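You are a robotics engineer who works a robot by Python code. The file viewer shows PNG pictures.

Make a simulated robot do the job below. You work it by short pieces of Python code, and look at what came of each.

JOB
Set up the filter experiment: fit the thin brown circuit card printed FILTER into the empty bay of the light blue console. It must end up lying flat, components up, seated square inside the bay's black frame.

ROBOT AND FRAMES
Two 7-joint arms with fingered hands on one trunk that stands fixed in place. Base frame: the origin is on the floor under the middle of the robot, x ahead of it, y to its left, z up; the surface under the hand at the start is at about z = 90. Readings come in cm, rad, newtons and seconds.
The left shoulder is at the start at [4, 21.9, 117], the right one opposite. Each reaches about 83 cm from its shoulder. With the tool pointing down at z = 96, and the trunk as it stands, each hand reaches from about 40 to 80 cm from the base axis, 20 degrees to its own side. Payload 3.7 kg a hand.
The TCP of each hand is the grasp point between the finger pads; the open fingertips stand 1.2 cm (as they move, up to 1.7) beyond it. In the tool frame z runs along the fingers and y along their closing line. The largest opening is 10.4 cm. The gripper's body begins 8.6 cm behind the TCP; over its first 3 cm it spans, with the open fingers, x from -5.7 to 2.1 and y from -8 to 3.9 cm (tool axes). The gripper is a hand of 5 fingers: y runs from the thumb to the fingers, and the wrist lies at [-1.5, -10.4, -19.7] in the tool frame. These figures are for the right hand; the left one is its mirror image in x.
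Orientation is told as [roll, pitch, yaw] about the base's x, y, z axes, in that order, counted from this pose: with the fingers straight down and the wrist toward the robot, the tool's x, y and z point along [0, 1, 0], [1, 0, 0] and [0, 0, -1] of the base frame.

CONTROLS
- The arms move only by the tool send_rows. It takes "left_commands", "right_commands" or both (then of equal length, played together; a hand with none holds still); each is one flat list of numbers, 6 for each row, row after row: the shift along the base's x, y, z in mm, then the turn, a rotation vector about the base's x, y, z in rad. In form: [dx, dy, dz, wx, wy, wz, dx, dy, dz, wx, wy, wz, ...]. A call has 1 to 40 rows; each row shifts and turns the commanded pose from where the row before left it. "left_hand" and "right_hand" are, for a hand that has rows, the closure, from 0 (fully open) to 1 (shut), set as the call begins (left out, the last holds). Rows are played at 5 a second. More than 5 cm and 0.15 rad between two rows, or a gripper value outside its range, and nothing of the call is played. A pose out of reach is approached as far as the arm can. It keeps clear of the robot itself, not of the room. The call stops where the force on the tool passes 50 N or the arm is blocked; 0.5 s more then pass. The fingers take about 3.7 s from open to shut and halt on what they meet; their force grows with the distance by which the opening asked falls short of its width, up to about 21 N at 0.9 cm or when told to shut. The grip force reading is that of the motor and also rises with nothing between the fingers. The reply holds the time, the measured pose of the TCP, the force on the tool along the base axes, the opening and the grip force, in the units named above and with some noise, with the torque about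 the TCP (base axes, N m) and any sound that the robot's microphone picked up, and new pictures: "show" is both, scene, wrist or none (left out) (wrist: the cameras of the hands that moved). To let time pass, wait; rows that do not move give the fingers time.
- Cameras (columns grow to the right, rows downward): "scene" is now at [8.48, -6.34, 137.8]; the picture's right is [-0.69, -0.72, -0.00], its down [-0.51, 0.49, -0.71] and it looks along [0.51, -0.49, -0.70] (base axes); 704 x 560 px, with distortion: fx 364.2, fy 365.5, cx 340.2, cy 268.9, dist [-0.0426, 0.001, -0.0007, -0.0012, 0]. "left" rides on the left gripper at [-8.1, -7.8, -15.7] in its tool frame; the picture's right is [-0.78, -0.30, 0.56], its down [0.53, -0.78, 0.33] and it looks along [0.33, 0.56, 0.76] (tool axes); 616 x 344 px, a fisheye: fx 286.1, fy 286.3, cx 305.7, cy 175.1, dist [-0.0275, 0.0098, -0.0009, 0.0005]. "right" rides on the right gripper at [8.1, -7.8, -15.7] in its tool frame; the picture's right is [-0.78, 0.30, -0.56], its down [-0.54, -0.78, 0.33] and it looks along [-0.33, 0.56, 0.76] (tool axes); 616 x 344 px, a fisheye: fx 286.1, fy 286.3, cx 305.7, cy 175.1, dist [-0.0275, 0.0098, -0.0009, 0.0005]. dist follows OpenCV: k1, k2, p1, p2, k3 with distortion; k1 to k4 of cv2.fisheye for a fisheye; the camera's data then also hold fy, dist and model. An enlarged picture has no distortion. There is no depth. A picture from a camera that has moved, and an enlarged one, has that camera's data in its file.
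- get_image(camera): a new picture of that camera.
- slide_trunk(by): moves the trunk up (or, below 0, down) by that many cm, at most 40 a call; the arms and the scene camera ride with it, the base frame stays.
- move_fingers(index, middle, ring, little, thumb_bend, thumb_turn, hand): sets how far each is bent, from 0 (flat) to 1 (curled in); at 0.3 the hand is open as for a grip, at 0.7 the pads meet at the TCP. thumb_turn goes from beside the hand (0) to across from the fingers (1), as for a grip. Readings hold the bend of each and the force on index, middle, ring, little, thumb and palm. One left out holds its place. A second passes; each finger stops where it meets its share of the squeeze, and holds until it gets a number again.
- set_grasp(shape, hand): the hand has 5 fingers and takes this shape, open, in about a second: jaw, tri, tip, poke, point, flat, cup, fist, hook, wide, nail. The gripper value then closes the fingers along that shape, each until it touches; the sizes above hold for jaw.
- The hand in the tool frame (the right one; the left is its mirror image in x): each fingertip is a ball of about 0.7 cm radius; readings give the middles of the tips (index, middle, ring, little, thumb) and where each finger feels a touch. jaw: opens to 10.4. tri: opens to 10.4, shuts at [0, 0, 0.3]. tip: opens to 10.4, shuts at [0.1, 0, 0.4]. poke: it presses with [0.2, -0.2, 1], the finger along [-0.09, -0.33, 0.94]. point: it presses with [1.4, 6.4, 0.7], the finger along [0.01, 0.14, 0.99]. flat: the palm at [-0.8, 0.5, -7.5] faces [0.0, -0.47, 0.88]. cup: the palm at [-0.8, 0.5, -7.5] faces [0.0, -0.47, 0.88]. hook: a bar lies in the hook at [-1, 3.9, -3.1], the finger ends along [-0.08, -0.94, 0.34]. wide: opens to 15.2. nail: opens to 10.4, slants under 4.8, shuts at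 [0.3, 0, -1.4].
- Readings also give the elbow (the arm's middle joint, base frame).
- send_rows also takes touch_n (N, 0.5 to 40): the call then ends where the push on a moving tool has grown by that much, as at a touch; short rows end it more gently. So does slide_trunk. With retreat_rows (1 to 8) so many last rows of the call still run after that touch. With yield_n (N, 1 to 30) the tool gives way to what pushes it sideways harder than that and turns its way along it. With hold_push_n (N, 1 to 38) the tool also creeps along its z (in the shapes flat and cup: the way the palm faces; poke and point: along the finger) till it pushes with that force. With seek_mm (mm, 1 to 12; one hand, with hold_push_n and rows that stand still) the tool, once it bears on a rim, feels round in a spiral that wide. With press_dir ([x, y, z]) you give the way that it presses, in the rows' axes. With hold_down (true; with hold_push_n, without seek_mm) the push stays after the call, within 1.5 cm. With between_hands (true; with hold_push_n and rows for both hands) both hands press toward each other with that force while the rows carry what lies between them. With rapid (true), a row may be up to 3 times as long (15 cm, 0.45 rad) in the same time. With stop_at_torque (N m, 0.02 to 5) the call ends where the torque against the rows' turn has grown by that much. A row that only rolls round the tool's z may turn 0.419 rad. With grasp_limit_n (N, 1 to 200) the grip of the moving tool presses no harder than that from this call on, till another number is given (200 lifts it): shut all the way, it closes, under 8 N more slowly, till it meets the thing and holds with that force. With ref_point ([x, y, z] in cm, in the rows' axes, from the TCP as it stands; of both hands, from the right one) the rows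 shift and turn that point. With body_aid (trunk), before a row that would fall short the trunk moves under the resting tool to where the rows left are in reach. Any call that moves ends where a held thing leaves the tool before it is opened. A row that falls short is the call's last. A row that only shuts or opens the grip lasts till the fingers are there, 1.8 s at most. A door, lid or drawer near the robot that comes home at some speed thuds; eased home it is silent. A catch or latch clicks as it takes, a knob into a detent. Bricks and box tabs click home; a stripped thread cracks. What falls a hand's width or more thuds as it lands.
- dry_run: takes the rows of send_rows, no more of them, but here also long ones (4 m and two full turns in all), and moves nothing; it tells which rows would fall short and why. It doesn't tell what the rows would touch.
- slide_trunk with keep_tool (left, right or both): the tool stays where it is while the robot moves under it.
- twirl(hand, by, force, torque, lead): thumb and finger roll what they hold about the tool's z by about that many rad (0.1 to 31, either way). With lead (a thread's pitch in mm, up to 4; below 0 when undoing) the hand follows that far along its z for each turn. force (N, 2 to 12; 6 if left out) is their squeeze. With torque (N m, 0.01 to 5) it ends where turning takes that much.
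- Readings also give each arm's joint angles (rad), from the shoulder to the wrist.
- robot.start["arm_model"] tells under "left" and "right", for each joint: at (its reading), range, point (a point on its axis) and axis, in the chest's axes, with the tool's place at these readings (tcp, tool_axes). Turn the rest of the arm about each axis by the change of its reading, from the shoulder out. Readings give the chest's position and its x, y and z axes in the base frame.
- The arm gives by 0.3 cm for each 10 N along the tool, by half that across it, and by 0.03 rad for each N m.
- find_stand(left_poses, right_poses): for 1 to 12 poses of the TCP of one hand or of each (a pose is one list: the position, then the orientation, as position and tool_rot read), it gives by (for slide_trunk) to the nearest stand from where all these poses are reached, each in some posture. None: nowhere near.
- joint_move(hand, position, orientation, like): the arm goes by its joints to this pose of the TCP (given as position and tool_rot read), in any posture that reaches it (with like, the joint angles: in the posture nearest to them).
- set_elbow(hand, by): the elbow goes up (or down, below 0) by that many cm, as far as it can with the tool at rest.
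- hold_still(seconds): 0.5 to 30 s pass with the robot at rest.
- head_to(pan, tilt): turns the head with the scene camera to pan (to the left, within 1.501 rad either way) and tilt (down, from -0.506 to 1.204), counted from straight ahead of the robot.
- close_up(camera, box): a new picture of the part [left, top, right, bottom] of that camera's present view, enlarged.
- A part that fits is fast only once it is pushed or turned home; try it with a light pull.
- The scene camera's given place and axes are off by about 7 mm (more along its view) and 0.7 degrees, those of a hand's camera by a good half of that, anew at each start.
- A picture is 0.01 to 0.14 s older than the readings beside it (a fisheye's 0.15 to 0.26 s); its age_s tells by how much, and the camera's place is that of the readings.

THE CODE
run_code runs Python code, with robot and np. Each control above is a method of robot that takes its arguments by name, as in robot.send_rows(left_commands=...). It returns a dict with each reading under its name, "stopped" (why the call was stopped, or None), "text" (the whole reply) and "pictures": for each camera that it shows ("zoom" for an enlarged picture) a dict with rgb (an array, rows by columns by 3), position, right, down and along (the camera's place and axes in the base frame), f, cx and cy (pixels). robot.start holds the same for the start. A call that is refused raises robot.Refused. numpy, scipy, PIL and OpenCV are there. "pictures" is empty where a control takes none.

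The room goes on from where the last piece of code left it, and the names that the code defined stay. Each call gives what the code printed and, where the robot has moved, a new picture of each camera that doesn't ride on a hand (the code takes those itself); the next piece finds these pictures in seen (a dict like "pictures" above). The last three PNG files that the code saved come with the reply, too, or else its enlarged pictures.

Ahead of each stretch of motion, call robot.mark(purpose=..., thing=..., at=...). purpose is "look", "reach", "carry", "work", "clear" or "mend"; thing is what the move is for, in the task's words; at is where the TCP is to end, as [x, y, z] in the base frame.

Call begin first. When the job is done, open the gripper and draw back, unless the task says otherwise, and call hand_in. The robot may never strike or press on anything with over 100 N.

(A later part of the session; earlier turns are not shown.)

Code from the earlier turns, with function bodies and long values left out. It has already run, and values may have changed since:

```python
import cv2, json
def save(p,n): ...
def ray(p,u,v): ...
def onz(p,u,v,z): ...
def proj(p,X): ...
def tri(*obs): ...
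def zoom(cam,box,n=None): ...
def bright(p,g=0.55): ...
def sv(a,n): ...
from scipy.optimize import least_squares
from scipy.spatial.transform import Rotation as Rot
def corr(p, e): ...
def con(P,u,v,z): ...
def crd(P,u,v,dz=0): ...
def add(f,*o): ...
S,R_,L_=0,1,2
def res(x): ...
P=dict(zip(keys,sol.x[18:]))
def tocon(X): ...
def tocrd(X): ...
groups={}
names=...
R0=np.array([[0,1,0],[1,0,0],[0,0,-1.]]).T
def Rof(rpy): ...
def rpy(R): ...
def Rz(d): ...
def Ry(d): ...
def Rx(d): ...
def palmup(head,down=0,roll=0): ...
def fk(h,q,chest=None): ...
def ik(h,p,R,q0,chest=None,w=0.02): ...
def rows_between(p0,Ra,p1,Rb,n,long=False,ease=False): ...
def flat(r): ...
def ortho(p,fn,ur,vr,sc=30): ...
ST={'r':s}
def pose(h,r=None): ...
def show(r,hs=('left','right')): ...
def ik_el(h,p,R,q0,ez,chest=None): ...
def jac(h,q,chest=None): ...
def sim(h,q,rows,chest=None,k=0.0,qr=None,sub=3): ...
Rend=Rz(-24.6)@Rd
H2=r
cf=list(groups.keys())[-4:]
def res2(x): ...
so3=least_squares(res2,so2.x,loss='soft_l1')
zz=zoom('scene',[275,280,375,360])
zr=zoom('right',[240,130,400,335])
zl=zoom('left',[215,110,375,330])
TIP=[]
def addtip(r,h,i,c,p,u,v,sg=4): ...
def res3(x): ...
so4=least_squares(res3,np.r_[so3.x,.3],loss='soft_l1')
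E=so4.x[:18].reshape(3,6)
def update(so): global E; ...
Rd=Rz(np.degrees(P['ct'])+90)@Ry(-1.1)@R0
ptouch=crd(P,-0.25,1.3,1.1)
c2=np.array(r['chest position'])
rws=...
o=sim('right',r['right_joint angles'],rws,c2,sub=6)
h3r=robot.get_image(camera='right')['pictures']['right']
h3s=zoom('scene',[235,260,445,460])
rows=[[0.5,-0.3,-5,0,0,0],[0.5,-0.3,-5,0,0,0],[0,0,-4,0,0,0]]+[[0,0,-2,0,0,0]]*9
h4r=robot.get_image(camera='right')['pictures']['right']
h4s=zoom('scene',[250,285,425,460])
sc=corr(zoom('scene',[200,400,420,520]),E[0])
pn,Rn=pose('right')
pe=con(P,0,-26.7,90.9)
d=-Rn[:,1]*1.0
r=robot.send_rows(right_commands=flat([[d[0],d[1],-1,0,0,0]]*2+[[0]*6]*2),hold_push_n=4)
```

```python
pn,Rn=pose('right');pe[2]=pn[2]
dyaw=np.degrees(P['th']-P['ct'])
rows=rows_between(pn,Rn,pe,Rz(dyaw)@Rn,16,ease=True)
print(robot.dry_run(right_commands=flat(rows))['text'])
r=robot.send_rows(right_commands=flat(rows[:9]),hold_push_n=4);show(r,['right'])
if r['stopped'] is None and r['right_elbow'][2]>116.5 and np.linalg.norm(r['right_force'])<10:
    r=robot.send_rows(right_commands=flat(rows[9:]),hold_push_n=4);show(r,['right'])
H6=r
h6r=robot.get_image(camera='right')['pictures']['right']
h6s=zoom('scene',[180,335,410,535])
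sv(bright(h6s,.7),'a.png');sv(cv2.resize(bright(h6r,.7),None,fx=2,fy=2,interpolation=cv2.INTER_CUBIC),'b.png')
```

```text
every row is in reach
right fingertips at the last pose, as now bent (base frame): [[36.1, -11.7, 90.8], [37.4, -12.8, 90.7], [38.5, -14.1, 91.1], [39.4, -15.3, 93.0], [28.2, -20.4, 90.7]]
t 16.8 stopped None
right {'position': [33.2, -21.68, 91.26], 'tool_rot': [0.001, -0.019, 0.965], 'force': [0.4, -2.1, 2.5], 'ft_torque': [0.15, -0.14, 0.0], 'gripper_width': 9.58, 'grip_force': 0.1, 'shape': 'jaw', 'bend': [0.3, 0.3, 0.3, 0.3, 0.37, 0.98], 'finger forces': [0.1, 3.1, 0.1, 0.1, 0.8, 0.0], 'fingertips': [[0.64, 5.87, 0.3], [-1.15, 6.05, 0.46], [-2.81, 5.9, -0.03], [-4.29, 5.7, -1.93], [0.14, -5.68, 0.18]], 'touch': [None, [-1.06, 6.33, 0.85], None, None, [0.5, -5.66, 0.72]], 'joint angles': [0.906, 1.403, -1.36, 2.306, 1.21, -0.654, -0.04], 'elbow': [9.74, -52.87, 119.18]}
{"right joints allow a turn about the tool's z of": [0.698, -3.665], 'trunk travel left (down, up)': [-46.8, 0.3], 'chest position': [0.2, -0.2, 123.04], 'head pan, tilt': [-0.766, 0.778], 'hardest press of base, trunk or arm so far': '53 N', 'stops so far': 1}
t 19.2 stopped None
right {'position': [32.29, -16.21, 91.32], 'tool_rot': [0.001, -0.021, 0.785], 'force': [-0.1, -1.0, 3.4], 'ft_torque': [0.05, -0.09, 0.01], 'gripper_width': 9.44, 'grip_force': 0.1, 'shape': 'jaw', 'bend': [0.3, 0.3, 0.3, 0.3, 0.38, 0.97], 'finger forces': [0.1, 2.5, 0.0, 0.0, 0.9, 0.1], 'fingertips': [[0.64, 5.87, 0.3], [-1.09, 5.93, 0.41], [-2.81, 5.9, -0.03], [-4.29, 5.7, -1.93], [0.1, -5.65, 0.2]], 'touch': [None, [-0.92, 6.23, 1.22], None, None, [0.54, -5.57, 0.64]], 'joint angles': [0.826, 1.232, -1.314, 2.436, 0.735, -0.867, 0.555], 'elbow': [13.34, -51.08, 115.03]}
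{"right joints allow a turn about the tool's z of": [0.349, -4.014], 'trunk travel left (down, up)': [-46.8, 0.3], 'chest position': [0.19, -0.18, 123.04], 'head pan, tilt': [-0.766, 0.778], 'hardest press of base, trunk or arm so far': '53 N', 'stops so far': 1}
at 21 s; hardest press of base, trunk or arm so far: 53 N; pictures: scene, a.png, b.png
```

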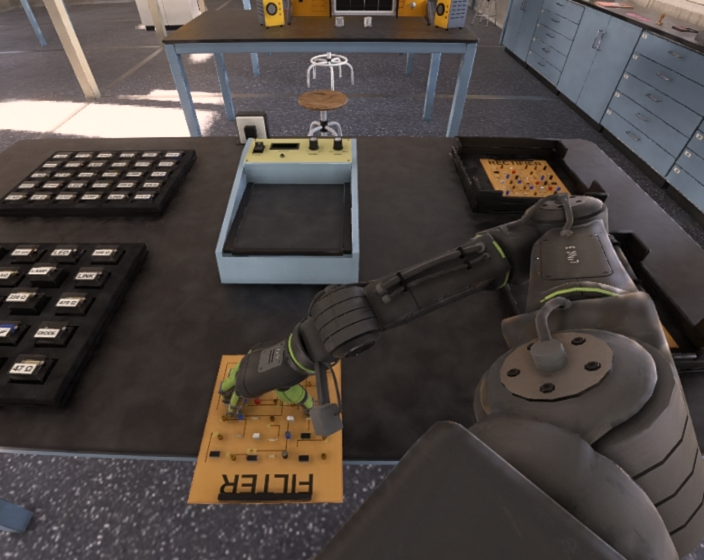

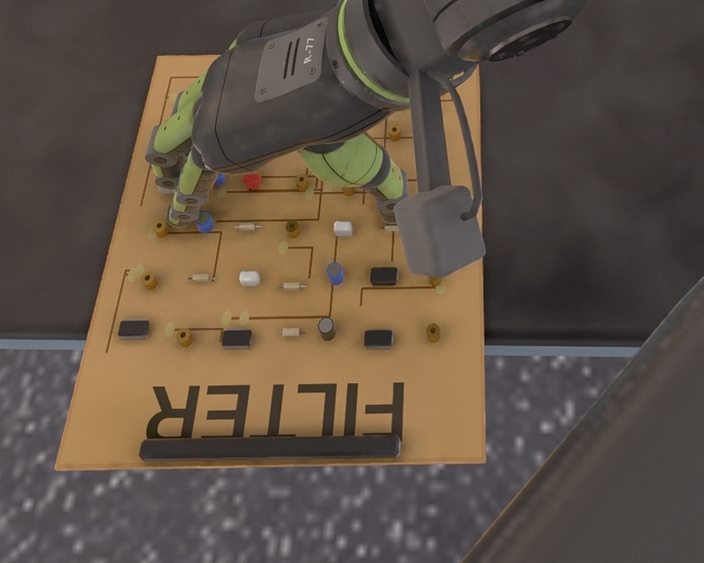

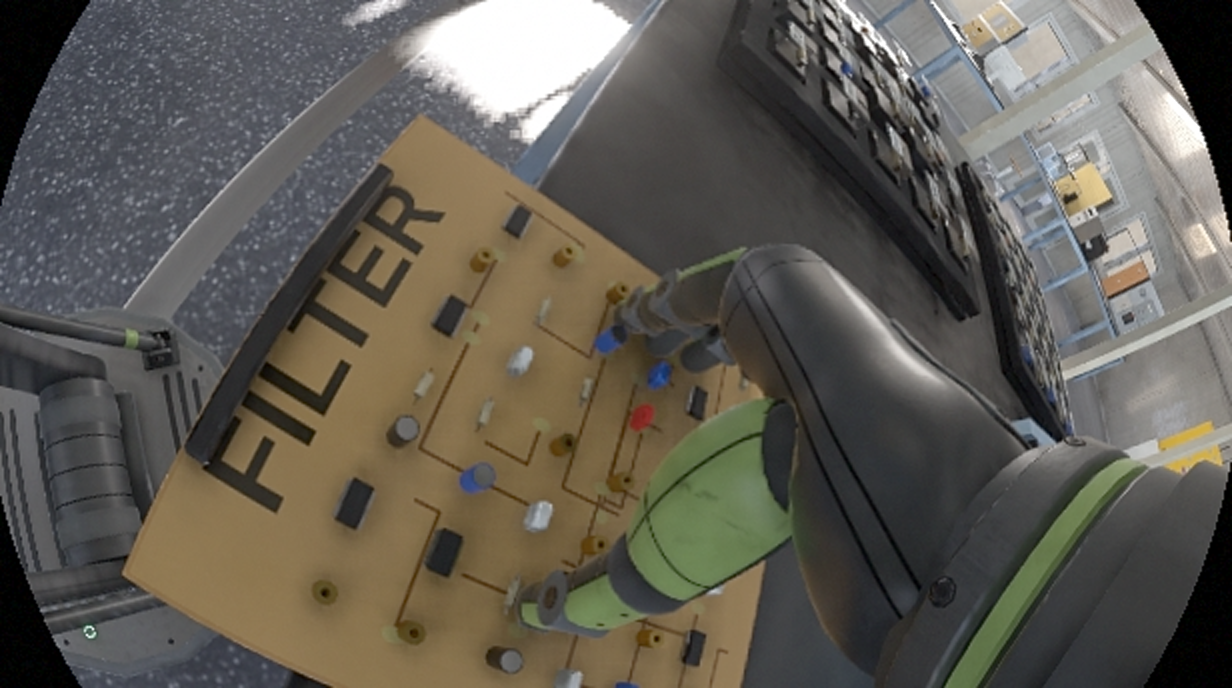

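```python
groups[cf[2]]+=[(R_,h4r,113/2-.25,553/2-.25)]
groups[cf[3]]+=[(R_,h4r,423/2-.25,109/2-.25)]
EXTRA=[lambda E,Pc:(Pc['cz']-90.28)/.08]
so5=least_squares(res3,so4.x,loss='soft_l1');update(so5);print(E,so5.x[18:24],so5.x[-1])
CW,CL=P['cw'],P['cl']
zc=corr(h6s,E[0])
for uv in [(157,55),(55,467),(486,461)]: print(tocon(onz(zc,*uv,90.28)))
print('edge',tocon(onz(zc,30,330,90)),tocon(onz(zc,560,336,90)))
rc=corr(h6r,E[1])
for uv in [(419/2,114/2),(123/2,574/2)]: print(tocon(onz(rc,*uv,90.28)))
def bez(ctrl,t):
    c=[np.array(x,float) for x in ctrl]
    while len(c)>1: c=[a*(1-t)+b*t for a,b in zip(c[:-1],c[1:])]
    return c[0]
def curve(ctrl,Ra,Rb,n,r0=0,r1=1,e=0.65):
    rv=Rot.from_matrix(Rb@Ra.T).as_rotvec();t=np.linspace(0,1,n+1);te=(1-e)*t+e*(3*t**2-2*t**3)
    ps=np.array([bez(ctrl,x) for x in te]);tr=np.clip((t-r0)/(r1-r0),0,1);tr=.6*tr+.4*(3*tr**2-2*tr**3)
    return np.hstack([np.diff(ps,axis=0)*10,np.diff(tr)[:,None]*rv])
def walk(p,R,rows):
    out=[]
    for row in rows:
        p=p+row[:3]/10;R=Rot.from_rotvec(row[3:]).as_matrix()@R;out.append((p,R))
    return out
pl,Rl=pose('left');pr,Rr=pose('right');c2=np.array(ST['r']['chest position'])
Rg=palmup(-75);pg=con(P,-2,-35.7,90.14);ppre=pg-6*Rg[:,2]
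N=22
rowsL=curve([pl,con(P,-11,-42,112),ppre-1*Rg[:,2]+[0,0,3],ppre],Rl,Rg,N,0,.92)
pwait=con(P,23,-3,113);Rwait=Rz(45)@Ry(-1.1)@R0
rowsR=curve([pr,pr+[0,0,14],con(P,12,-16,112),pwait],Rr,Rwait,N)
print(np.abs(np.linalg.norm(rowsL[:,3:],axis=1)).max(),np.linalg.norm(rowsL[:,:3],axis=1).max())
box=np.array([[x,y,z] for x in(-2.4,5.8) for y in(-6.8,7.4) for z in(-12.9,1.2)])
for (p_,R__),(q_,el) in zip(walk(pl,Rl,rowsL),sim('left',ST['r']['left_joint angles'],rowsL,c2)):
    B=np.array([tocon(x) for x in p_+box@R__.T]);print(tocon(p_).round(1),'vmax',B[:,1].max().round(1),'zmin',B[:,2].min().round(1),q_.round(2),tocon(el).round(0))
rr=np.vstack([rowsR,rows_between(pwait,Rwait,con(P,0,8,103),Rwait,8),rows_between(con(P,0,8,103),Rwait,con(P,0,14,98.7),Rwait,4)])
o=sim('right',ST['r']['right_joint angles'],rr,c2);print(np.round([b_[2] for a_,b_ in o],1),o[N-1][0],o[-1][0])
print(robot.dry_run(left_commands=flat(rowsL),right_commands=flat(rowsR))['text'])
```

```text
51.33877104591703 -35.03927550947397 -45.19115727661436
{'botL': [-13.44, -1.54, 91.62], 'botR': [13.44, -1.55, 91.59], 'topL': [-13.45, 0.01, 98.4], 'topR': [13.45, -0.01, 98.35], 'topiL': [-12.26, 0.0, 98.39], 'topiR': [12.25, 0.07, 98.29], 'deckL': [-12.23, -0.25, 97.39], 'deckR': [12.24, -0.27, 97.36], 'panL': [-12.2, 24.59, 103.44], 'panR': [12.18, 24.61, 103.37], 'railBoL': [-12.17, 24.31, 98.44], 'railBoR': [12.06, 24.71, 98.17], 'floorBL': [-10.57, 24.33, 98.05], 'frBotL': [-10.41, 0.01, 97.53], 'frBotR': [10.46, 0.02, 97.5], 'frTopL': [-10.51, 1.24, 98.46], 'frTopR': [10.49, 1.1, 98.49]}
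[[ 0.795 -0.154  0.497  0.     0.002  0.011]
 [ 0.301 -0.063 -0.354 -0.003 -0.     0.014]
 [-0.333  0.25  -0.212 -0.004  0.006  0.003]] [ 32.816 -28.775  -0.361  19.995  21.991  90.247] 0.10419209685515858
[ -9.904 -16.972  90.28 ]
[ -9.242 -38.925  90.28 ]
[ 10.778 -38.429  90.28 ]
edge [-12.541 -32.926  90.   ] [ 14.481 -32.881  90.   ]
[ -8.973 -38.83   90.28 ]
[ 10.854 -38.287  90.28 ]
0.13327995937326745 31.761777968596604
[-16.2 -29.8 129.2] vmax -23.1 zmin 127.5 [ 2.29  0.26 -1.52  1.66 -1.46  1.63 -1.67] [-28. -62. 144.]
[-15.8 -30.8 127.7] vmax -24.3 zmin 125.4 [ 2.27  0.29 -1.52  1.72 -1.44  1.61 -1.57] [-29. -62. 143.]
[-15.2 -32.  125.9] vmax -25.6 zmin 122.9 [ 2.24  0.34 -1.52  1.8  -1.42  1.59 -1.45] [-30. -63. 142.]
[-14.6 -33.2 123.7] vmax -27.1 zmin 120.0 [ 2.21  0.38 -1.53  1.9  -1.4   1.55 -1.31] [-31. -64. 141.]
[-13.8 -34.5 121.3] vmax -28.7 zmin 116.8 [ 2.17  0.43 -1.54  1.99 -1.39  1.51 -1.17] [-32. -65. 140.]
[-13.  -35.7 118.6] vmax -30.3 zmin 113.4 [ 2.13  0.48 -1.55  2.09 -1.4   1.45 -1.03] [-33. -66. 138.]
[-12.2 -36.9 115.8] vmax -31.8 zmin 109.9 [ 2.07  0.53 -1.57  2.19 -1.44  1.38 -0.88] [-34. -67. 137.]
[-11.4 -37.9 113. ] vmax -33.2 zmin 106.3 [ 2.01  0.58 -1.61  2.28 -1.5   1.3  -0.73] [-35. -67. 135.]
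[-10.5 -38.8 110.1] vmax -34.5 zmin 102.8 [ 1.94  0.62 -1.65  2.37 -1.59  1.22 -0.58] [-36. -68. 133.]
[ -9.7 -39.6 107.2] vmax -35.6 zmin 99.4 [ 1.85  0.66 -1.7   2.43 -1.71  1.15 -0.43] [-37. -69. 130.]
[ -8.9 -40.2 104.5] vmax -36.5 zmin 96.3 [ 1.74  0.7  -1.75  2.48 -1.86  1.08 -0.29] [-38. -69. 127.]
[ -8.1 -40.6 101.9] vmax -37.3 zmin 93.4 [ 1.62  0.73 -1.79  2.51 -2.03  1.02 -0.16] [-38. -70. 124.]
[ -7.5 -40.9  99.5] vmax -37.9 zmin 90.9 [ 1.49  0.77 -1.83  2.51 -2.19  0.97 -0.05] [-38. -71. 121.]
[ -6.9 -41.1  97.4] vmax -38.3 zmin 88.7 [ 1.36  0.8  -1.85  2.51 -2.34  0.91  0.05] [-38. -73. 118.]
[ -6.4 -41.2  95.6] vmax -38.6 zmin 86.9 [ 1.23  0.83 -1.85  2.49 -2.48  0.85  0.13] [-37. -74. 115.]
[ -5.9 -41.3  94.1] vmax -38.7 zmin 85.5 [ 1.11  0.85 -1.84  2.47 -2.59  0.79  0.21] [-37. -76. 113.]
[ -5.6 -41.2  92.8] vmax -38.7 zmin 84.5 [ 1.    0.86 -1.81  2.44 -2.69  0.73  0.29] [-36. -77. 111.]
[ -5.4 -41.2  91.9] vmax -38.7 zmin 83.8 [ 0.9   0.87 -1.78  2.41 -2.77  0.67  0.36] [-35. -78. 109.]
[ -5.2 -41.1  91.2] vmax -38.7 zmin 83.4 [ 0.81  0.88 -1.74  2.38 -2.84  0.62  0.43] [-34. -79. 108.]
[ -5.1 -41.   90.7] vmax -38.8 zmin 83.2 [ 0.73  0.88 -1.7   2.36 -2.86  0.58  0.49] [-33. -80. 107.]
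[ -5.  -41.   90.3] vmax -38.7 zmin 82.9 [ 0.69  0.88 -1.67  2.35 -2.86  0.57  0.47] [-33. -81. 106.]
[ -5.  -40.9  90.1] vmax -38.7 zmin 82.7 [ 0.67  0.88 -1.65  2.34 -2.86  0.57  0.45] [-32. -81. 106.]
[115.5 116.  116.7 117.5 118.5 119.5 120.7 121.8 122.9 123.9 124.7 125.4 125.9 126.2 126.3 126.4 126.4 126.3 126.2 126.1 126.1 126.  125.3 124.4 123.4 122.4
 121.4 120.6 119.8 119.2 118.9 118.6 118.5 118.6] [ 1.282  1.831 -1.055  1.705  2.184 -1.357 -0.879] [ 1.333  0.8   -1.096  0.555  1.828 -1.28  -1.159]
every row is in reach
left fingertips at the last pose, as now bent (base frame): [[26.6, -2.6, 84.3], [24.9, -3.1, 84.2], [23.2, -3.2, 84.1], [21.2, -1.7, 84.4], [25.9, -2.7, 96.0]]
right fingertips at the last pose, as now bent (base frame): [[36.7, -44.6, 112.6], [37.9, -45.8, 112.5], [39.1, -47.0, 112.9], [40.0, -48.2, 114.8], [29.0, -53.0, 112.5]]
at 23 s; hardest press of base, trunk or arm so far: 53 N; pictures: scene
```

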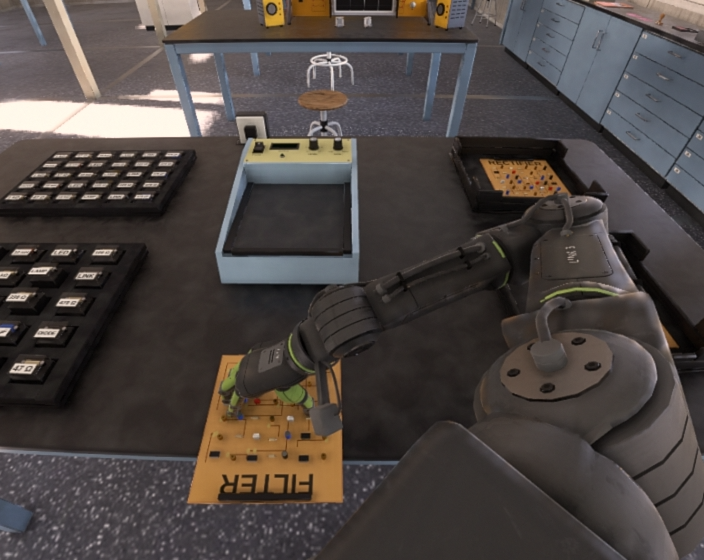

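```python
from scipy.interpolate import PchipInterpolator, CubicSpline
def spline(pts,Ra,Rb,n,r0=0,r1=1,prof=None):
    pts=np.array(pts,float);d=np.r_[0,np.cumsum(np.linalg.norm(np.diff(pts,axis=0),axis=1))];d/=d[-1]
    cs=CubicSpline(d,pts,bc_type='natural');t=np.linspace(0,1,n+1)
    te=0.35*t+0.65*(3*t**2-2*t**3) if prof is None else PchipInterpolator(*prof)(t)
    ps=cs(te);rv=Rot.from_matrix(Rb@Ra.T).as_rotvec();tr=np.clip((t-r0)/(r1-r0),0,1);tr=.7*tr+.3*(3*tr**2-2*tr**3)
    return np.hstack([np.diff(ps,axis=0)*10,np.diff(tr)[:,None]*rv])
Rg=palmup(-78);pg=con(P,-1.3,-35.9,90.14)
N=28
rowsL=spline([pl,con(P,-9,-38,113),con(P,-4.5,-43.5,97),con(P,-3.8,-43,91.2),con(P,-2.8,-39.8,90.2),pg],Rl,Rg,N,0,.68,prof=([0,.1,.4,.65,.85,1],[0,.07,.55,.83,.95,1]))
rowsR=np.vstack([curve([pr,pr+[0,0,14],con(P,12,-16,112),pwait],Rr,Rwait,16),np.zeros((N-16,6))])
print(np.abs(np.linalg.norm(rowsL[:,3:],axis=1)).max(),np.linalg.norm(rowsL[:,:3],axis=1).max(),np.linalg.norm(rowsR[:,:3],axis=1).max())
tipsL=np.array([[-.6,3.3,.9],[1.1,3.3,.9],[2.8,3.3,.5],[0,-3.3,.8]])
for (p_,R__),(q_,el),(p2,_) in zip(walk(pl,Rl,rowsL),sim('left',ST['r']['left_joint angles'],rowsL,c2),walk(pr,Rr,rowsR)):
    B=np.array([tocon(x) for x in p_+tipsL@R__.T]);print(tocon(p_).round(1),'index',B[0].round(1),'thumb',B[3].round(1),q_.round(2),tocon(el).round(0),tocon(p2).round(0))
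print(robot.dry_run(left_commands=flat(rowsL),right_commands=flat(rowsR))['text'])
```

```text
0.13392540035379144 33.76599658404317 36.52784125450542
[-16.2 -29.6 129.4] index [-18.2 -26.9 128.4] thumb [-13.7 -31.7 128.8] [ 2.29  0.25 -1.52  1.64 -1.45  1.63 -1.67] [-27. -61. 144.] [  0. -27.  93.]
[-15.7 -30.1 128.3] index [-17.8 -27.6 127.2] thumb [-13.  -32.2 127.9] [ 2.27  0.27 -1.52  1.68 -1.42  1.62 -1.57] [-28. -62. 143.] [  0. -27.  94.]
[-15.1 -30.9 127. ] index [-17.2 -28.5 125.7] thumb [-12.2 -32.7 126.7] [ 2.24  0.31 -1.51  1.73 -1.39  1.6  -1.46] [-29. -62. 142.] [  1. -26.  96.]
[-14.3 -31.8 125.2] index [-16.5 -29.5 123.7] thumb [-11.3 -33.5 125.1] [ 2.21  0.35 -1.51  1.8  -1.37  1.57 -1.33] [-30. -63. 141.] [  1. -26.  98.]
[-13.3 -33.  122.9] index [-15.5 -30.9 121.3] thumb [-10.2 -34.4 123.2] [ 2.18  0.39 -1.52  1.9  -1.35  1.52 -1.19] [-31. -64. 140.] [  2. -25. 101.]
[-12.2 -34.3 120.3] index [-14.3 -32.4 118.5] thumb [ -9.  -35.5 120.9] [ 2.13  0.44 -1.53  2.01 -1.35  1.45 -1.03] [-33. -65. 139.] [  4. -23. 103.]
[-10.9 -35.8 117.6] index [-13.1 -33.9 115.5] thumb [ -7.8 -36.7 118.4] [ 2.09  0.49 -1.55  2.13 -1.37  1.38 -0.86] [-34. -66. 137.] [  5. -22. 105.]
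[ -9.7 -37.2 114.7] index [-11.8 -35.5 112.5] thumb [ -6.6 -37.9 115.9] [ 2.03  0.54 -1.57  2.24 -1.42  1.29 -0.7 ] [-35. -66. 136.] [  7. -20. 107.]
[ -8.6 -38.5 112. ] index [-10.5 -36.9 109.6] thumb [ -5.6 -39.  113.5] [ 1.97  0.59 -1.61  2.35 -1.5   1.2  -0.53] [-36. -67. 134.] [ 10. -18. 109.]
[ -7.5 -39.7 109.4] index [ -9.3 -38.2 106.8] thumb [ -4.7 -39.9 111.2] [ 1.89  0.63 -1.65  2.44 -1.61  1.12 -0.36] [-37. -68. 131.] [ 12. -15. 110.]
[ -6.7 -40.6 107.1] index [ -8.3 -39.3 104.3] thumb [ -4.  -40.7 109.1] [ 1.81  0.67 -1.7   2.51 -1.75  1.06 -0.2 ] [-37. -69. 129.] [ 14. -13. 111.]
[ -6.  -41.4 104.9] index [ -7.4 -40.2 102. ] thumb [ -3.6 -41.3 107.3] [ 1.7   0.72 -1.74  2.51 -1.92  1.   -0.06] [-38. -70. 126.] [ 17. -10. 112.]
[ -5.4 -42.1 102.7] index [ -6.7 -41.   99.7] thumb [ -3.2 -41.8 105.3] [ 1.58  0.77 -1.79  2.51 -2.1   0.95  0.06] [-38. -71. 123.] [ 19.  -8. 112.]
[ -5.  -42.7 100.5] index [ -6.  -41.6  97.3] thumb [ -3.1 -42.3 103.3] [ 1.43  0.82 -1.83  2.51 -2.28  0.9   0.15] [-38. -73. 119.] [ 21.  -6. 113.]
[ -4.6 -43.3  98.2] index [ -5.4 -42.2  95. ] thumb [ -3.  -42.7 101.1] [ 1.28  0.87 -1.86  2.51 -2.47  0.84  0.22] [-38. -75. 116.] [ 22.  -4. 113.]
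[ -4.4 -43.7  95.9] index [ -5.  -42.6  92.6] thumb [ -3.1 -43.1  99. ] [ 1.12  0.91 -1.87  2.51 -2.63  0.76  0.29] [-37. -78. 113.] [ 23.  -3. 113.]
[ -4.2 -43.9  93.8] index [ -4.6 -42.8  90.5] thumb [ -3.2 -43.2  97. ] [ 0.98  0.93 -1.86  2.51 -2.77  0.68  0.36] [-36. -79. 111.] [ 23.  -3. 113.]
[ -4.  -43.6  92.3] index [ -4.2 -42.6  89. ] thumb [ -3.3 -43.   95.5] [ 0.86  0.94 -1.83  2.46 -2.86  0.61  0.43] [-35. -80. 109.] [ 23.  -3. 113.]
[ -3.8 -43.   91.2] index [ -3.8 -41.9  87.9] thumb [ -3.4 -42.4  94.5] [ 0.75  0.92 -1.76  2.41 -2.86  0.56  0.48] [-33. -81. 108.] [ 23.  -3. 113.]
[ -3.5 -42.   90.6] index [ -3.5 -41.   87.3] thumb [ -3.1 -41.4  93.9] [ 0.72  0.88 -1.72  2.37 -2.86  0.57  0.46] [-33. -80. 106.] [ 23.  -3. 113.]
[ -3.2 -40.9  90.3] index [ -3.2 -39.8  87. ] thumb [ -2.7 -40.2  93.6] [ 0.71  0.84 -1.7   2.34 -2.86  0.59  0.44] [-33. -79. 106.] [ 23.  -3. 113.]
[ -2.8 -39.8  90.2] index [ -2.8 -38.7  86.9] thumb [ -2.4 -39.2  93.5] [ 0.71  0.8  -1.69  2.32 -2.86  0.6   0.44] [-32. -78. 105.] [ 23.  -3. 113.]
[ -2.5 -38.9  90.1] index [ -2.5 -37.8  86.8] thumb [ -2.1 -38.2  93.4] [ 0.72  0.77 -1.68  2.3  -2.85  0.62  0.44] [-32. -77. 105.] [ 23.  -3. 113.]
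[ -2.2 -38.1  90.1] index [ -2.2 -37.   86.8] thumb [ -1.8 -37.4  93.4] [ 0.72  0.74 -1.68  2.28 -2.84  0.63  0.45] [-32. -76. 104.] [ 23.  -3. 113.]
[ -1.9 -37.4  90.1] index [ -1.9 -36.4  86.8] thumb [ -1.5 -36.8  93.4] [ 0.73  0.71 -1.67  2.27 -2.84  0.64  0.45] [-32. -76. 104.] [ 23.  -3. 113.]
[ -1.7 -36.8  90.1] index [ -1.7 -35.7  86.8] thumb [ -1.2 -36.2  93.4] [ 0.73  0.69 -1.67  2.26 -2.83  0.65  0.45] [-32. -75. 104.] [ 23.  -3. 113.]
[ -1.5 -36.3  90.1] index [ -1.5 -35.2  86.8] thumb [ -1.  -35.6  93.4] [ 0.74  0.67 -1.67  2.24 -2.83  0.65  0.46] [-32. -74. 104.] [ 23.  -3. 113.]
[ -1.3 -35.9  90.1] index [ -1.3 -34.8  86.8] thumb [ -0.9 -35.2  93.4] [ 0.74  0.65 -1.67  2.24 -2.82  0.66  0.46] [-32. -74. 103.] [ 23.  -3. 113.]
left hand would fall short: row 12, 13, 14, 15, 16, 17 (row 12: joint 4 at its end (1 is at the shoulder); short by 2.1 cm and 0.122 rad; another posture of the arm reaches the last pose; with body_aid the robot looks for a place from which the rows are in reach)
left fingertips at the last pose, as now bent (base frame): [[27.4, -8.8, 84.3], [25.8, -9.2, 84.2], [24.0, -9.2, 84.1], [22.2, -7.7, 84.4], [26.8, -8.8, 96.0]]
right fingertips at the last pose, as now bent (base frame): [[36.7, -44.6, 112.6], [37.9, -45.8, 112.5], [39.1, -47.0, 112.9], [40.0, -48.2, 114.8], [29.0, -52.9, 112.5]]
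at 26 s; hardest press of base, trunk or arm so far: 53 N; pictures: scene
```

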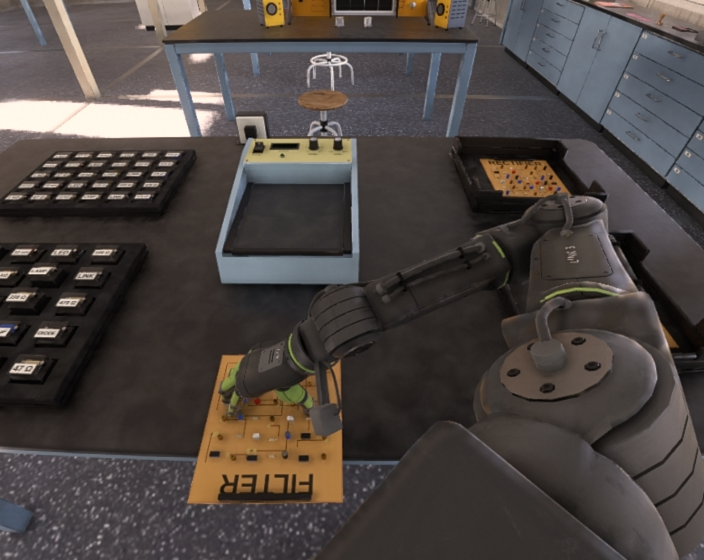

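```python
rowsL=spline([pl,con(P,-9.5,-33.5,113),con(P,-5,-39.5,100),con(P,-3.8,-42.2,93.5),con(P,-3.1,-40.8,90.6),con(P,-2.2,-38.3,90.15),pg],Rl,Rg,N,0,.64,prof=([0,.1,.4,.65,.85,1],[0,.07,.53,.82,.95,1]))
print(np.abs(np.linalg.norm(rowsL[:,3:],axis=1)).max(),np.linalg.norm(rowsL[:,:3],axis=1).max())
mind=9
for (p_,R__),(q_,el) in zip(walk(pl,Rl,rowsL),sim('left',ST['r']['left_joint angles'],rowsL,c2)):
    B=np.array([tocon(x) for x in p_+tipsL@R__.T]);print(tocon(p_).round(1),'index',B[0].round(1),q_.round(2))
    mind=min(mind,np.hypot(np.maximum(-38.9-B[:,1],0),B[:,2]-90.4).min())
d=robot.dry_run(left_commands=flat(rowsL),right_commands=flat(rowsR))['text'];print(d,mind)
if d.startswith('every row') and mind>1.8:
    robot.mark(purpose='reach',thing='overhanging edge of the FILTER circuit card',at=flat(pg))
    r=robot.send_rows(left_commands=flat(rowsL),right_commands=flat(rowsR),left_hand=0.5);show(r);H7=r
    h7l=robot.get_image(camera='left')['pictures']['left']
    h7s=zoom('scene',[150,345,380,560])
    sv(bright(h7s,.7),'a.png');sv(cv2.resize(bright(h7l,.7),None,fx=2,fy=2,interpolation=cv2.INTER_CUBIC),'b.png')
```

```text
0.14214256903738795 31.221359167487925
[-16.2 -29.3 129.4] index [-18.2 -26.7 128.4] [ 2.28  0.24 -1.52  1.63 -1.46  1.63 -1.67]
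[-15.7 -29.6 128.2] index [-17.8 -27.  127.1] [ 2.26  0.26 -1.52  1.65 -1.43  1.61 -1.57]
[-15.1 -29.9 126.8] index [-17.3 -27.5 125.5] [ 2.23  0.29 -1.52  1.69 -1.4   1.59 -1.46]
[-14.4 -30.3 125. ] index [-16.6 -28.  123.5] [ 2.19  0.32 -1.52  1.75 -1.38  1.56 -1.34]
[-13.5 -30.8 122.7] index [-15.7 -28.7 121. ] [ 2.15  0.35 -1.53  1.82 -1.36  1.5  -1.19]
[-12.4 -31.4 120.2] index [-14.6 -29.5 118.3] [ 2.1   0.39 -1.54  1.91 -1.37  1.43 -1.04]
[-11.3 -32.2 117.5] index [-13.4 -30.4 115.3] [ 2.05  0.43 -1.56  2.   -1.39  1.35 -0.88]
[-10.2 -33.  114.7] index [-12.2 -31.4 112.3] [ 1.98  0.48 -1.59  2.1  -1.44  1.26 -0.72]
[ -9.1 -33.9 111.9] index [-10.9 -32.4 109.4] [ 1.92  0.52 -1.62  2.19 -1.51  1.17 -0.55]
[ -8.1 -34.8 109.4] index [ -9.7 -33.4 106.7] [ 1.84  0.56 -1.66  2.28 -1.61  1.08 -0.39]
[ -7.2 -35.7 107.1] index [ -8.7 -34.5 104.2] [ 1.76  0.6  -1.7   2.35 -1.74  1.   -0.22]
[ -6.5 -36.6 105. ] index [ -7.8 -35.5 102. ] [ 1.66  0.65 -1.73  2.41 -1.89  0.94 -0.07]
[ -5.8 -37.7 103. ] index [ -6.9 -36.6  99.9] [ 1.54  0.69 -1.76  2.47 -2.07  0.89  0.08]
[ -5.3 -38.8 101.1] index [ -6.1 -37.7  97.9] [ 1.41  0.75 -1.78  2.5  -2.25  0.85  0.2 ]
[ -4.8 -40.   99.3] index [ -5.4 -38.9  96. ] [ 1.26  0.81 -1.79  2.51 -2.42  0.81  0.3 ]
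[ -4.5 -41.1  97.5] index [ -4.9 -40.1  94.2] [ 1.11  0.86 -1.79  2.51 -2.59  0.75  0.37]
[ -4.2 -41.9  95.8] index [ -4.4 -40.8  92.5] [ 0.96  0.9  -1.78  2.51 -2.73  0.69  0.44]
[ -3.9 -42.2  94.2] index [ -3.9 -41.1  90.9] [ 0.84  0.91 -1.75  2.47 -2.84  0.63  0.5 ]
[ -3.7 -42.1  92.8] index [ -3.7 -41.   89.5] [ 0.8   0.9  -1.75  2.43 -2.86  0.6   0.5 ]
[ -3.4 -41.6  91.5] index [ -3.4 -40.5  88.2] [ 0.76  0.87 -1.74  2.39 -2.86  0.59  0.49]
[ -3.1 -40.8  90.6] index [ -3.1 -39.7  87.3] [ 0.73  0.84 -1.72  2.35 -2.86  0.59  0.47]
[ -2.8 -39.8  90.2] index [ -2.8 -38.8  86.9] [ 0.72  0.8  -1.7   2.32 -2.86  0.6   0.46]
[ -2.4 -38.9  90.2] index [ -2.4 -37.8  86.9] [ 0.72  0.76 -1.69  2.3  -2.86  0.62  0.46]
[ -2.1 -38.1  90.1] index [ -2.1 -37.   86.8] [ 0.73  0.73 -1.69  2.28 -2.85  0.63  0.46]
[ -1.9 -37.4  90.1] index [ -1.9 -36.3  86.8] [ 0.74  0.71 -1.68  2.27 -2.85  0.64  0.47]
[ -1.6 -36.8  90.1] index [ -1.7 -35.7  86.8] [ 0.74  0.69 -1.68  2.26 -2.84  0.65  0.47]
[ -1.4 -36.3  90.1] index [ -1.5 -35.2  86.8] [ 0.75  0.67 -1.68  2.24 -2.83  0.65  0.47]
[ -1.3 -35.9  90.1] index [ -1.3 -34.8  86.8] [ 0.75  0.65 -1.68  2.24 -2.83  0.66  0.47]
left hand would fall short: row 15 (row 15: joint 4 at its end (1 is at the shoulder); short by 1.0 cm and 0.052 rad; another posture of the arm reaches the last pose; with body_aid the robot looks for a place from which the rows are in reach)
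left fingertips at the last pose, as now bent (base frame): [[27.4, -8.8, 84.3], [25.8, -9.2, 84.2], [24.0, -9.2, 84.1], [22.2, -7.6, 84.4], [26.8, -8.8, 96.0]]
right fingertips at the last pose, as now bent (base frame): [[36.7, -44.6, 112.6], [37.9, -45.8, 112.5], [39.1, -47.0, 112.9], [40.0, -48.2, 114.8], [29.0, -52.9, 112.5]] 2.2903739664820053
at 28 s; hardest press of base, trunk or arm so far: 53 N; pictures: scene
```

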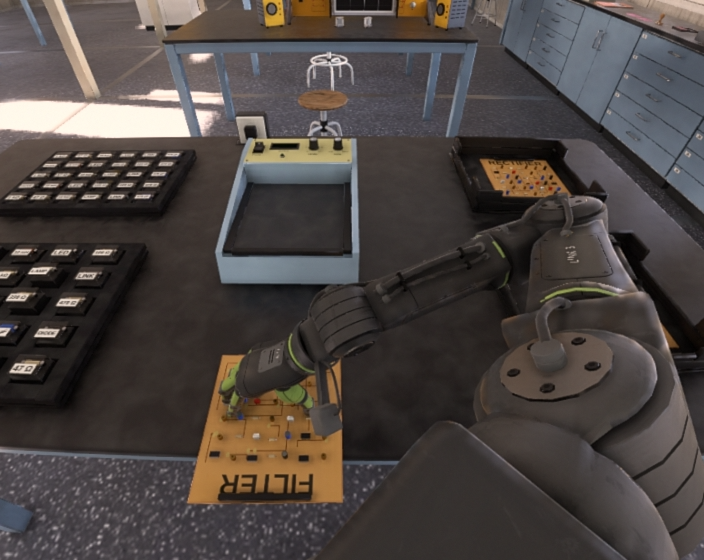

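```python
Rg=palmup(-80)
rowsL=spline([pl,con(P,-9.5,-33,113),con(P,-5,-38,100),con(P,-3.8,-41.9,93.8),con(P,-3.1,-40.6,90.6),con(P,-2.2,-38.3,90.15),pg],Rl,Rg,N,0,.64,prof=([0,.1,.4,.65,.85,1],[0,.07,.55,.83,.95,1]))
print(np.abs(np.linalg.norm(rowsL[:,3:],axis=1)).max(),np.linalg.norm(rowsL[:,:3],axis=1).max())
mind=9
for (p_,R__) in walk(pl,Rl,rowsL):
    B=np.array([tocon(x) for x in p_+tipsL@R__.T])
    mind=min(mind,np.hypot(np.maximum(-38.9-B[:,1],0),B[:,2]-90.4).min())
d=robot.dry_run(left_commands=flat(rowsL),right_commands=flat(rowsR))['text'];print(d,mind)
if d.startswith('every row') and mind>1.7:
    robot.mark(purpose='reach',thing='overhanging edge of the FILTER circuit card',at=flat(pg))
    r=robot.send_rows(left_commands=flat(rowsL),right_commands=flat(rowsR),left_hand=0.5);show(r);H7=r
    h7l=robot.get_image(camera='left')['pictures']['left']
    h7s=zoom('scene',[150,345,380,560])
    sv(bright(h7s,.7),'a.png');sv(cv2.resize(bright(h7l,.7),None,fx=2,fy=2,interpolation=cv2.INTER_CUBIC),'b.png')
```

```text
0.1407755740699065 33.23539125583774
every row is in reach
left fingertips at the last pose, as now bent (base frame): [[27.4, -8.8, 84.4], [25.8, -9.2, 84.3], [24.0, -9.1, 84.2], [22.2, -7.5, 84.5], [26.8, -8.8, 96.1]]
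right fingertips at the last pose, as now bent (base frame): [[36.7, -44.6, 112.6], [37.9, -45.8, 112.5], [39.1, -47.0, 112.9], [40.0, -48.2, 114.8], [29.0, -52.9, 112.5]] 1.9276124689767231
t 36.9 stopped None
left {'position': [26.81, -8.59, 90.08], 'tool_rot': [0.812, 1.569, 2.56], 'force': [0.4, -0.6, 0.7], 'ft_torque': [-0.01, -0.03, 0.03], 'gripper_width': 5.18, 'grip_force': 0.0, 'shape': 'jaw', 'bend': [0.5, 0.5, 0.5, 0.5, 0.5, 1.0], 'finger forces': [0.0, 0.0, 0.1, 0.1, 0.0, 0.0], 'fingertips': [[-0.66, 3.29, 0.44], [1.1, 3.21, 0.38], [2.68, 3.35, -0.03], [4.36, 3.59, -1.23], [0.01, -3.45, 0.29]], 'joint angles': [0.623, 0.665, -1.518, 2.222, -2.66, 0.67, 0.218], 'elbow': [19.75, 39.78, 101.73]}
right {'position': [32.92, -49.05, 112.97], 'tool_rot': [0.001, -0.017, 0.783], 'force': [0.0, 0.0, 0.0], 'ft_torque': [-0.02, -0.01, 0.03], 'gripper_width': 10.38, 'grip_force': 0.1, 'shape': 'jaw', 'bend': [0.3, 0.3, 0.3, 0.3, 0.3, 0.97], 'finger forces': [0.0, 0.0, 0.0, 0.1, 0.1, 0.0], 'fingertips': [[0.64, 5.87, 0.3], [-1.09, 5.93, 0.41], [-2.81, 5.9, -0.03], [-4.29, 5.7, -1.93], [-0.02, -5.91, 0.2]], 'joint angles': [1.257, 1.834, -1.033, 1.712, 2.189, -1.354, -0.873], 'elbow': [-2.15, -53.06, 126.11]}
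{"left joints allow a turn about the tool's z of": [0.175, -0.524], "right joints allow a turn about the tool's z of": [2.094, -0.873], 'trunk travel left (down, up)': [-46.8, 0.3], 'chest position': [0.1, -0.22, 123.02], 'head pan, tilt': [-0.766, 0.778], 'hardest press of base, trunk or arm so far': '53 N', 'stops so far': 1}
at 37 s; hardest press of base, trunk or arm so far: 53 N; pictures: scene, a.png, b.png
```

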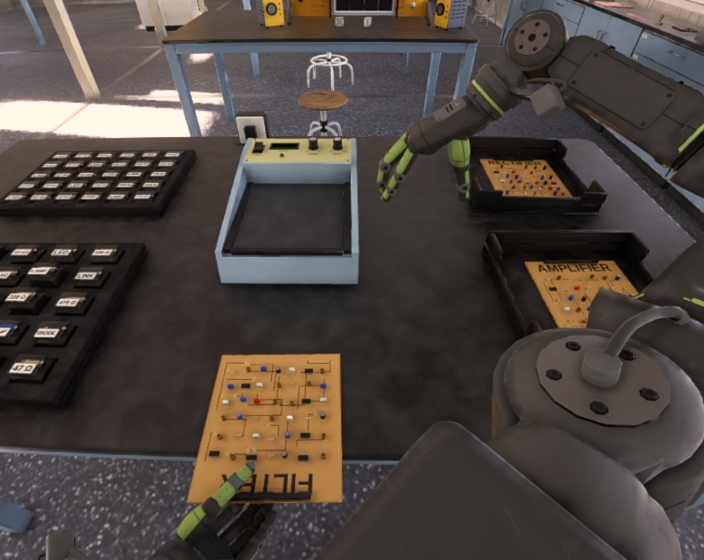

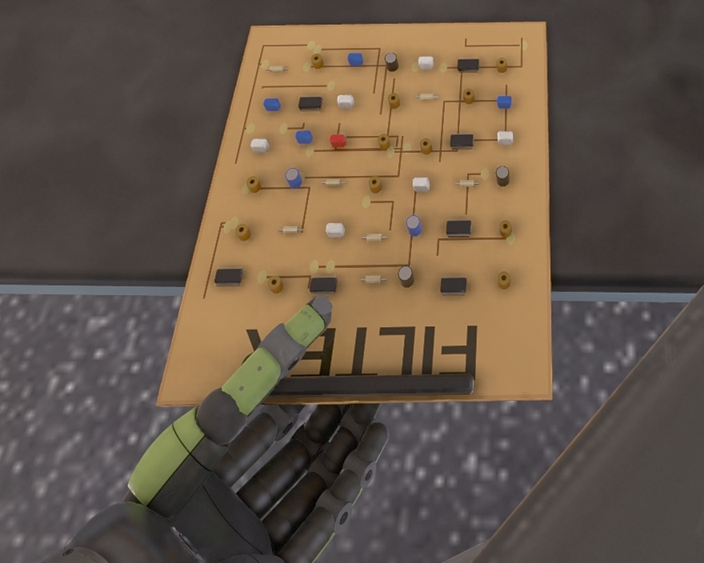

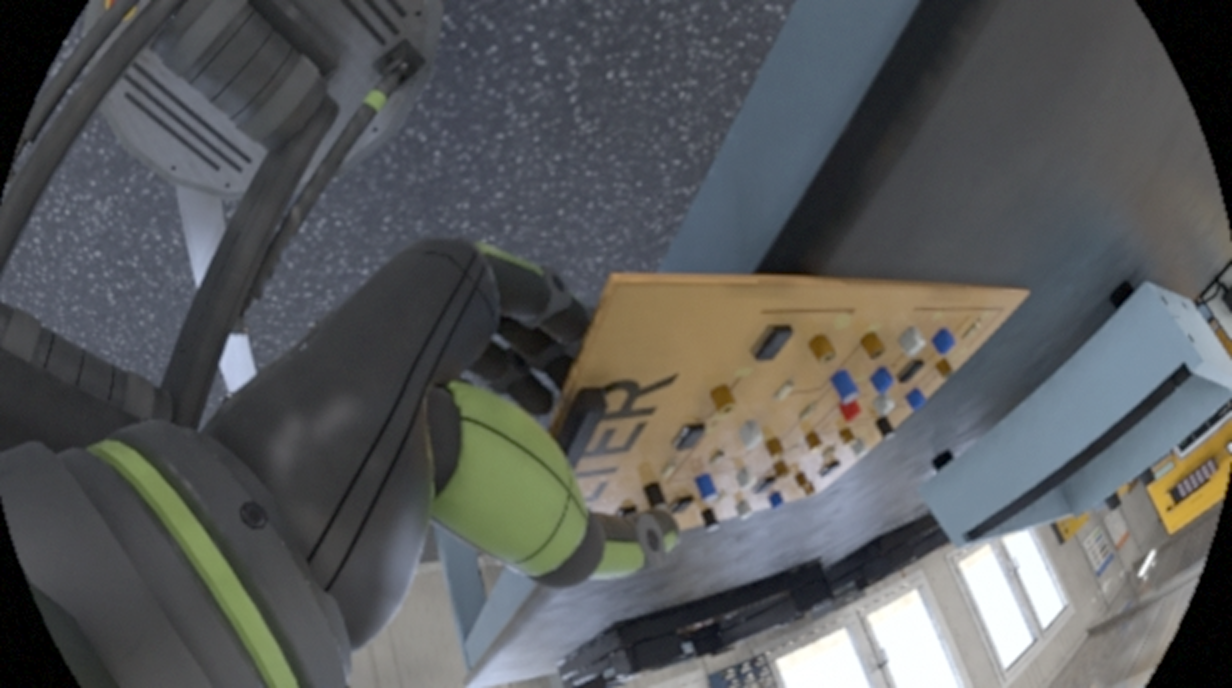

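```python
w7=robot.get_image(camera='right')['pictures']['right']
c7s=zoom('scene',[200,130,380,295])
c7l=zoom('left',[440,120,616,300])
r=robot.send_rows(left_commands=flat([[0,0,0.5,0,0,0]]+[[0]*6]*10),left_hand=1.0);show(r,['left']);H8=r
h8l=zoom('left',[210,110,400,300])
h8s=zoom('scene',[150,345,380,560])
sv(bright(h8s,.7),'a.png');sv(bright(h8l,.7)[::-1,::-1],'b.png');sv(cv2.resize(bright(w7,.7),None,fx=2,fy=2,interpolation=cv2.INTER_CUBIC),'c.png')
```

```text
t 40.9 stopped None
left {'position': [26.79, -8.62, 90.09], 'tool_rot': [-0.163, 1.566, 1.581], 'force': [0.0, 0.4, 0.2], 'mean force': [-0.04, -0.47, 0.17], 'ft_torque': [0.2, -0.03, -0.02], 'gripper_width': 0.01, 'grip_force': 21.4, 'shape': 'jaw', 'bend': [0.7, 0.71, 0.71, 0.72, 0.69, 1.0], 'finger forces': [12.6, 4.9, 4.5, 0.0, 21.9, 0.0], 'fingertips': [[-0.81, 0.34, 0.35], [1.1, 0.45, 0.39], [2.75, 0.43, 0.11], [4.35, 0.08, -1.25], [-0.1, -0.79, 0.3]], 'touch': [[-0.71, -0.07, 0.42], [1.01, -0.17, 0.4], [2.69, -0.12, -0.01], None, [-0.06, -0.31, 0.23]], 'joint angles': [0.625, 0.663, -1.518, 2.225, -2.66, 0.679, 0.218], 'elbow': [19.75, 39.78, 101.73]}
{"left joints allow a turn about the tool's z of": [0.175, -0.524], 'trunk travel left (down, up)': [-46.8, 0.3], 'chest position': [0.09, -0.22, 123.02], 'head pan, tilt': [-0.766, 0.778], 'hardest press of base, trunk or arm so far': '53 N', 'stops so far': 1}
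at 41 s; hardest press of base, trunk or arm so far: 53 N; pictures: scene, a.png, b.png, c.png
```

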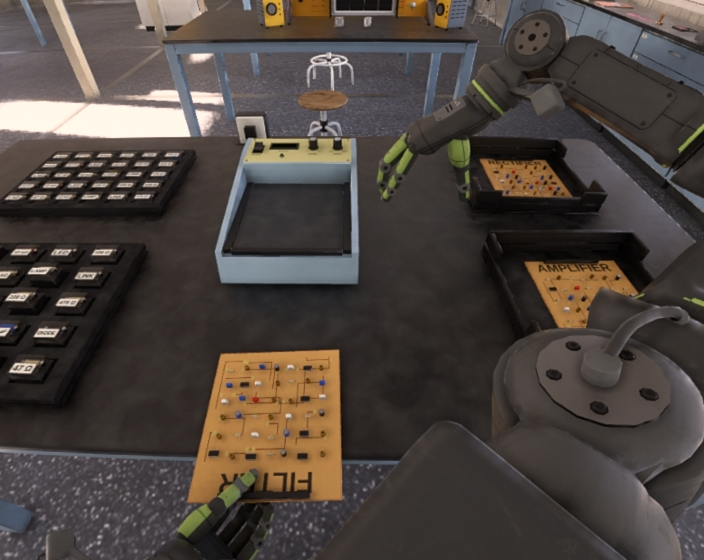

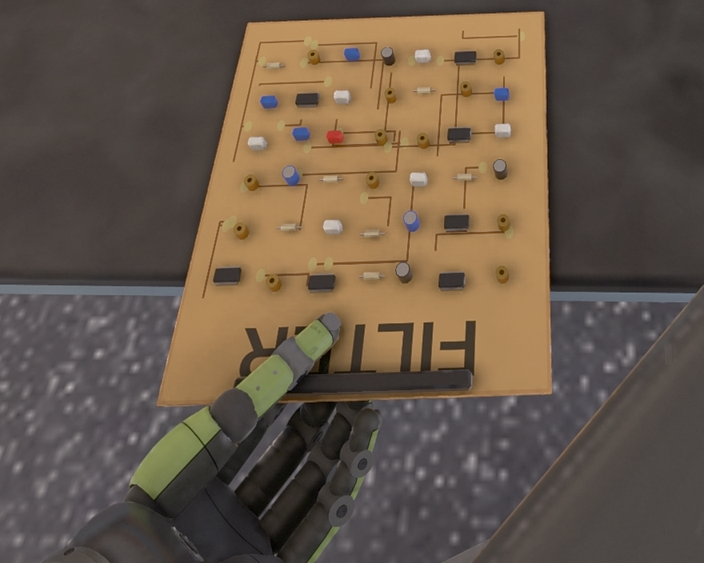

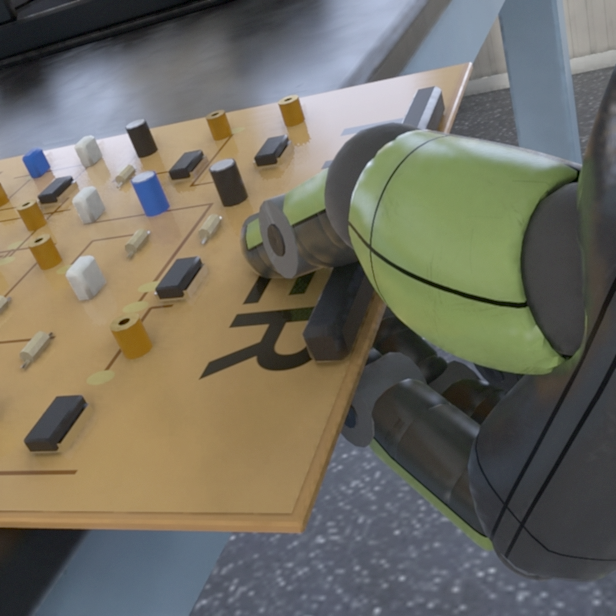

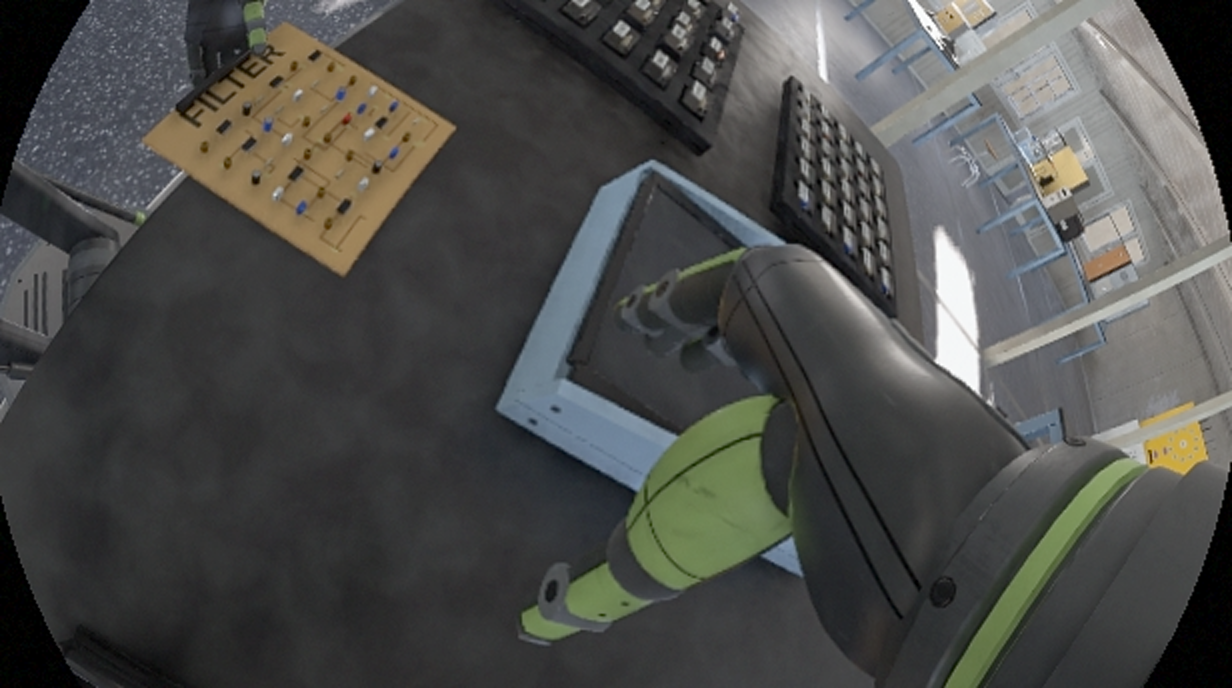

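```python
pl,Rl=pose('left')
robot.mark(purpose='carry',thing='FILTER circuit card',at=flat(con(P,-2,-2.8,98.7)))
rowsL=curve([pl,pl+[0,0,4],con(P,-1.3,-35.2,96.5)],Rl,Rl,7)
print(robot.dry_run(left_commands=flat(rowsL))['text'])
r=robot.send_rows(left_commands=flat(rowsL));show(r,['left']);H9=r
h9l=zoom('left',[210,110,400,300])
h9s=zoom('scene',[150,300,380,515])
h9r=zoom('right',[70,0,270,130])
sv(bright(h9s,.7),'a.png');sv(bright(h9l,.7)[::-1,::-1],'b.png');sv(bright(h9r,.7),'c.png')
```

```text
every row is in reach
left fingertips at the last pose, as now bent (base frame): [[28.3, -9.4, 96.3], [26.5, -9.7, 96.2], [24.8, -9.7, 96.2], [23.0, -8.6, 96.5], [27.6, -9.4, 97.4]]
t 42.8 stopped None
left {'position': [27.57, -9.14, 96.65], 'tool_rot': [0.57, 1.562, 2.319], 'force': [-1.0, 0.2, -1.9], 'ft_torque': [0.14, 0.09, 0.01], 'gripper_width': 0.01, 'grip_force': 21.2, 'shape': 'jaw', 'bend': [0.69, 0.71, 0.71, 0.72, 0.69, 1.0], 'finger forces': [16.0, 4.1, 2.4, 0.0, 20.9, 0.1], 'fingertips': [[-0.78, 0.43, 0.55], [1.1, 0.45, 0.39], [2.69, 0.25, 0.0], [4.35, 0.08, -1.25], [-0.02, -0.76, 0.17]], 'touch': [[-0.82, 0.0, 0.42], [0.95, -0.15, 0.33], [2.69, -0.26, 0.04], None, [-0.12, -0.27, 0.32]], 'joint angles': [0.744, 0.639, -1.45, 2.358, -2.545, 0.843, 0.288], 'elbow': [22.29, 39.04, 103.63]}
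{"left joints allow a turn about the tool's z of": [0.175, -4.712], 'trunk travel left (down, up)': [-46.8, 0.3], 'chest position': [0.13, -0.22, 123.05], 'head pan, tilt': [-0.766, 0.778], 'hardest press of base, trunk or arm so far': '53 N', 'stops so far': 1}
at 43 s; hardest press of base, trunk or arm so far: 53 N; pictures: scene, a.png, b.png, c.png
```

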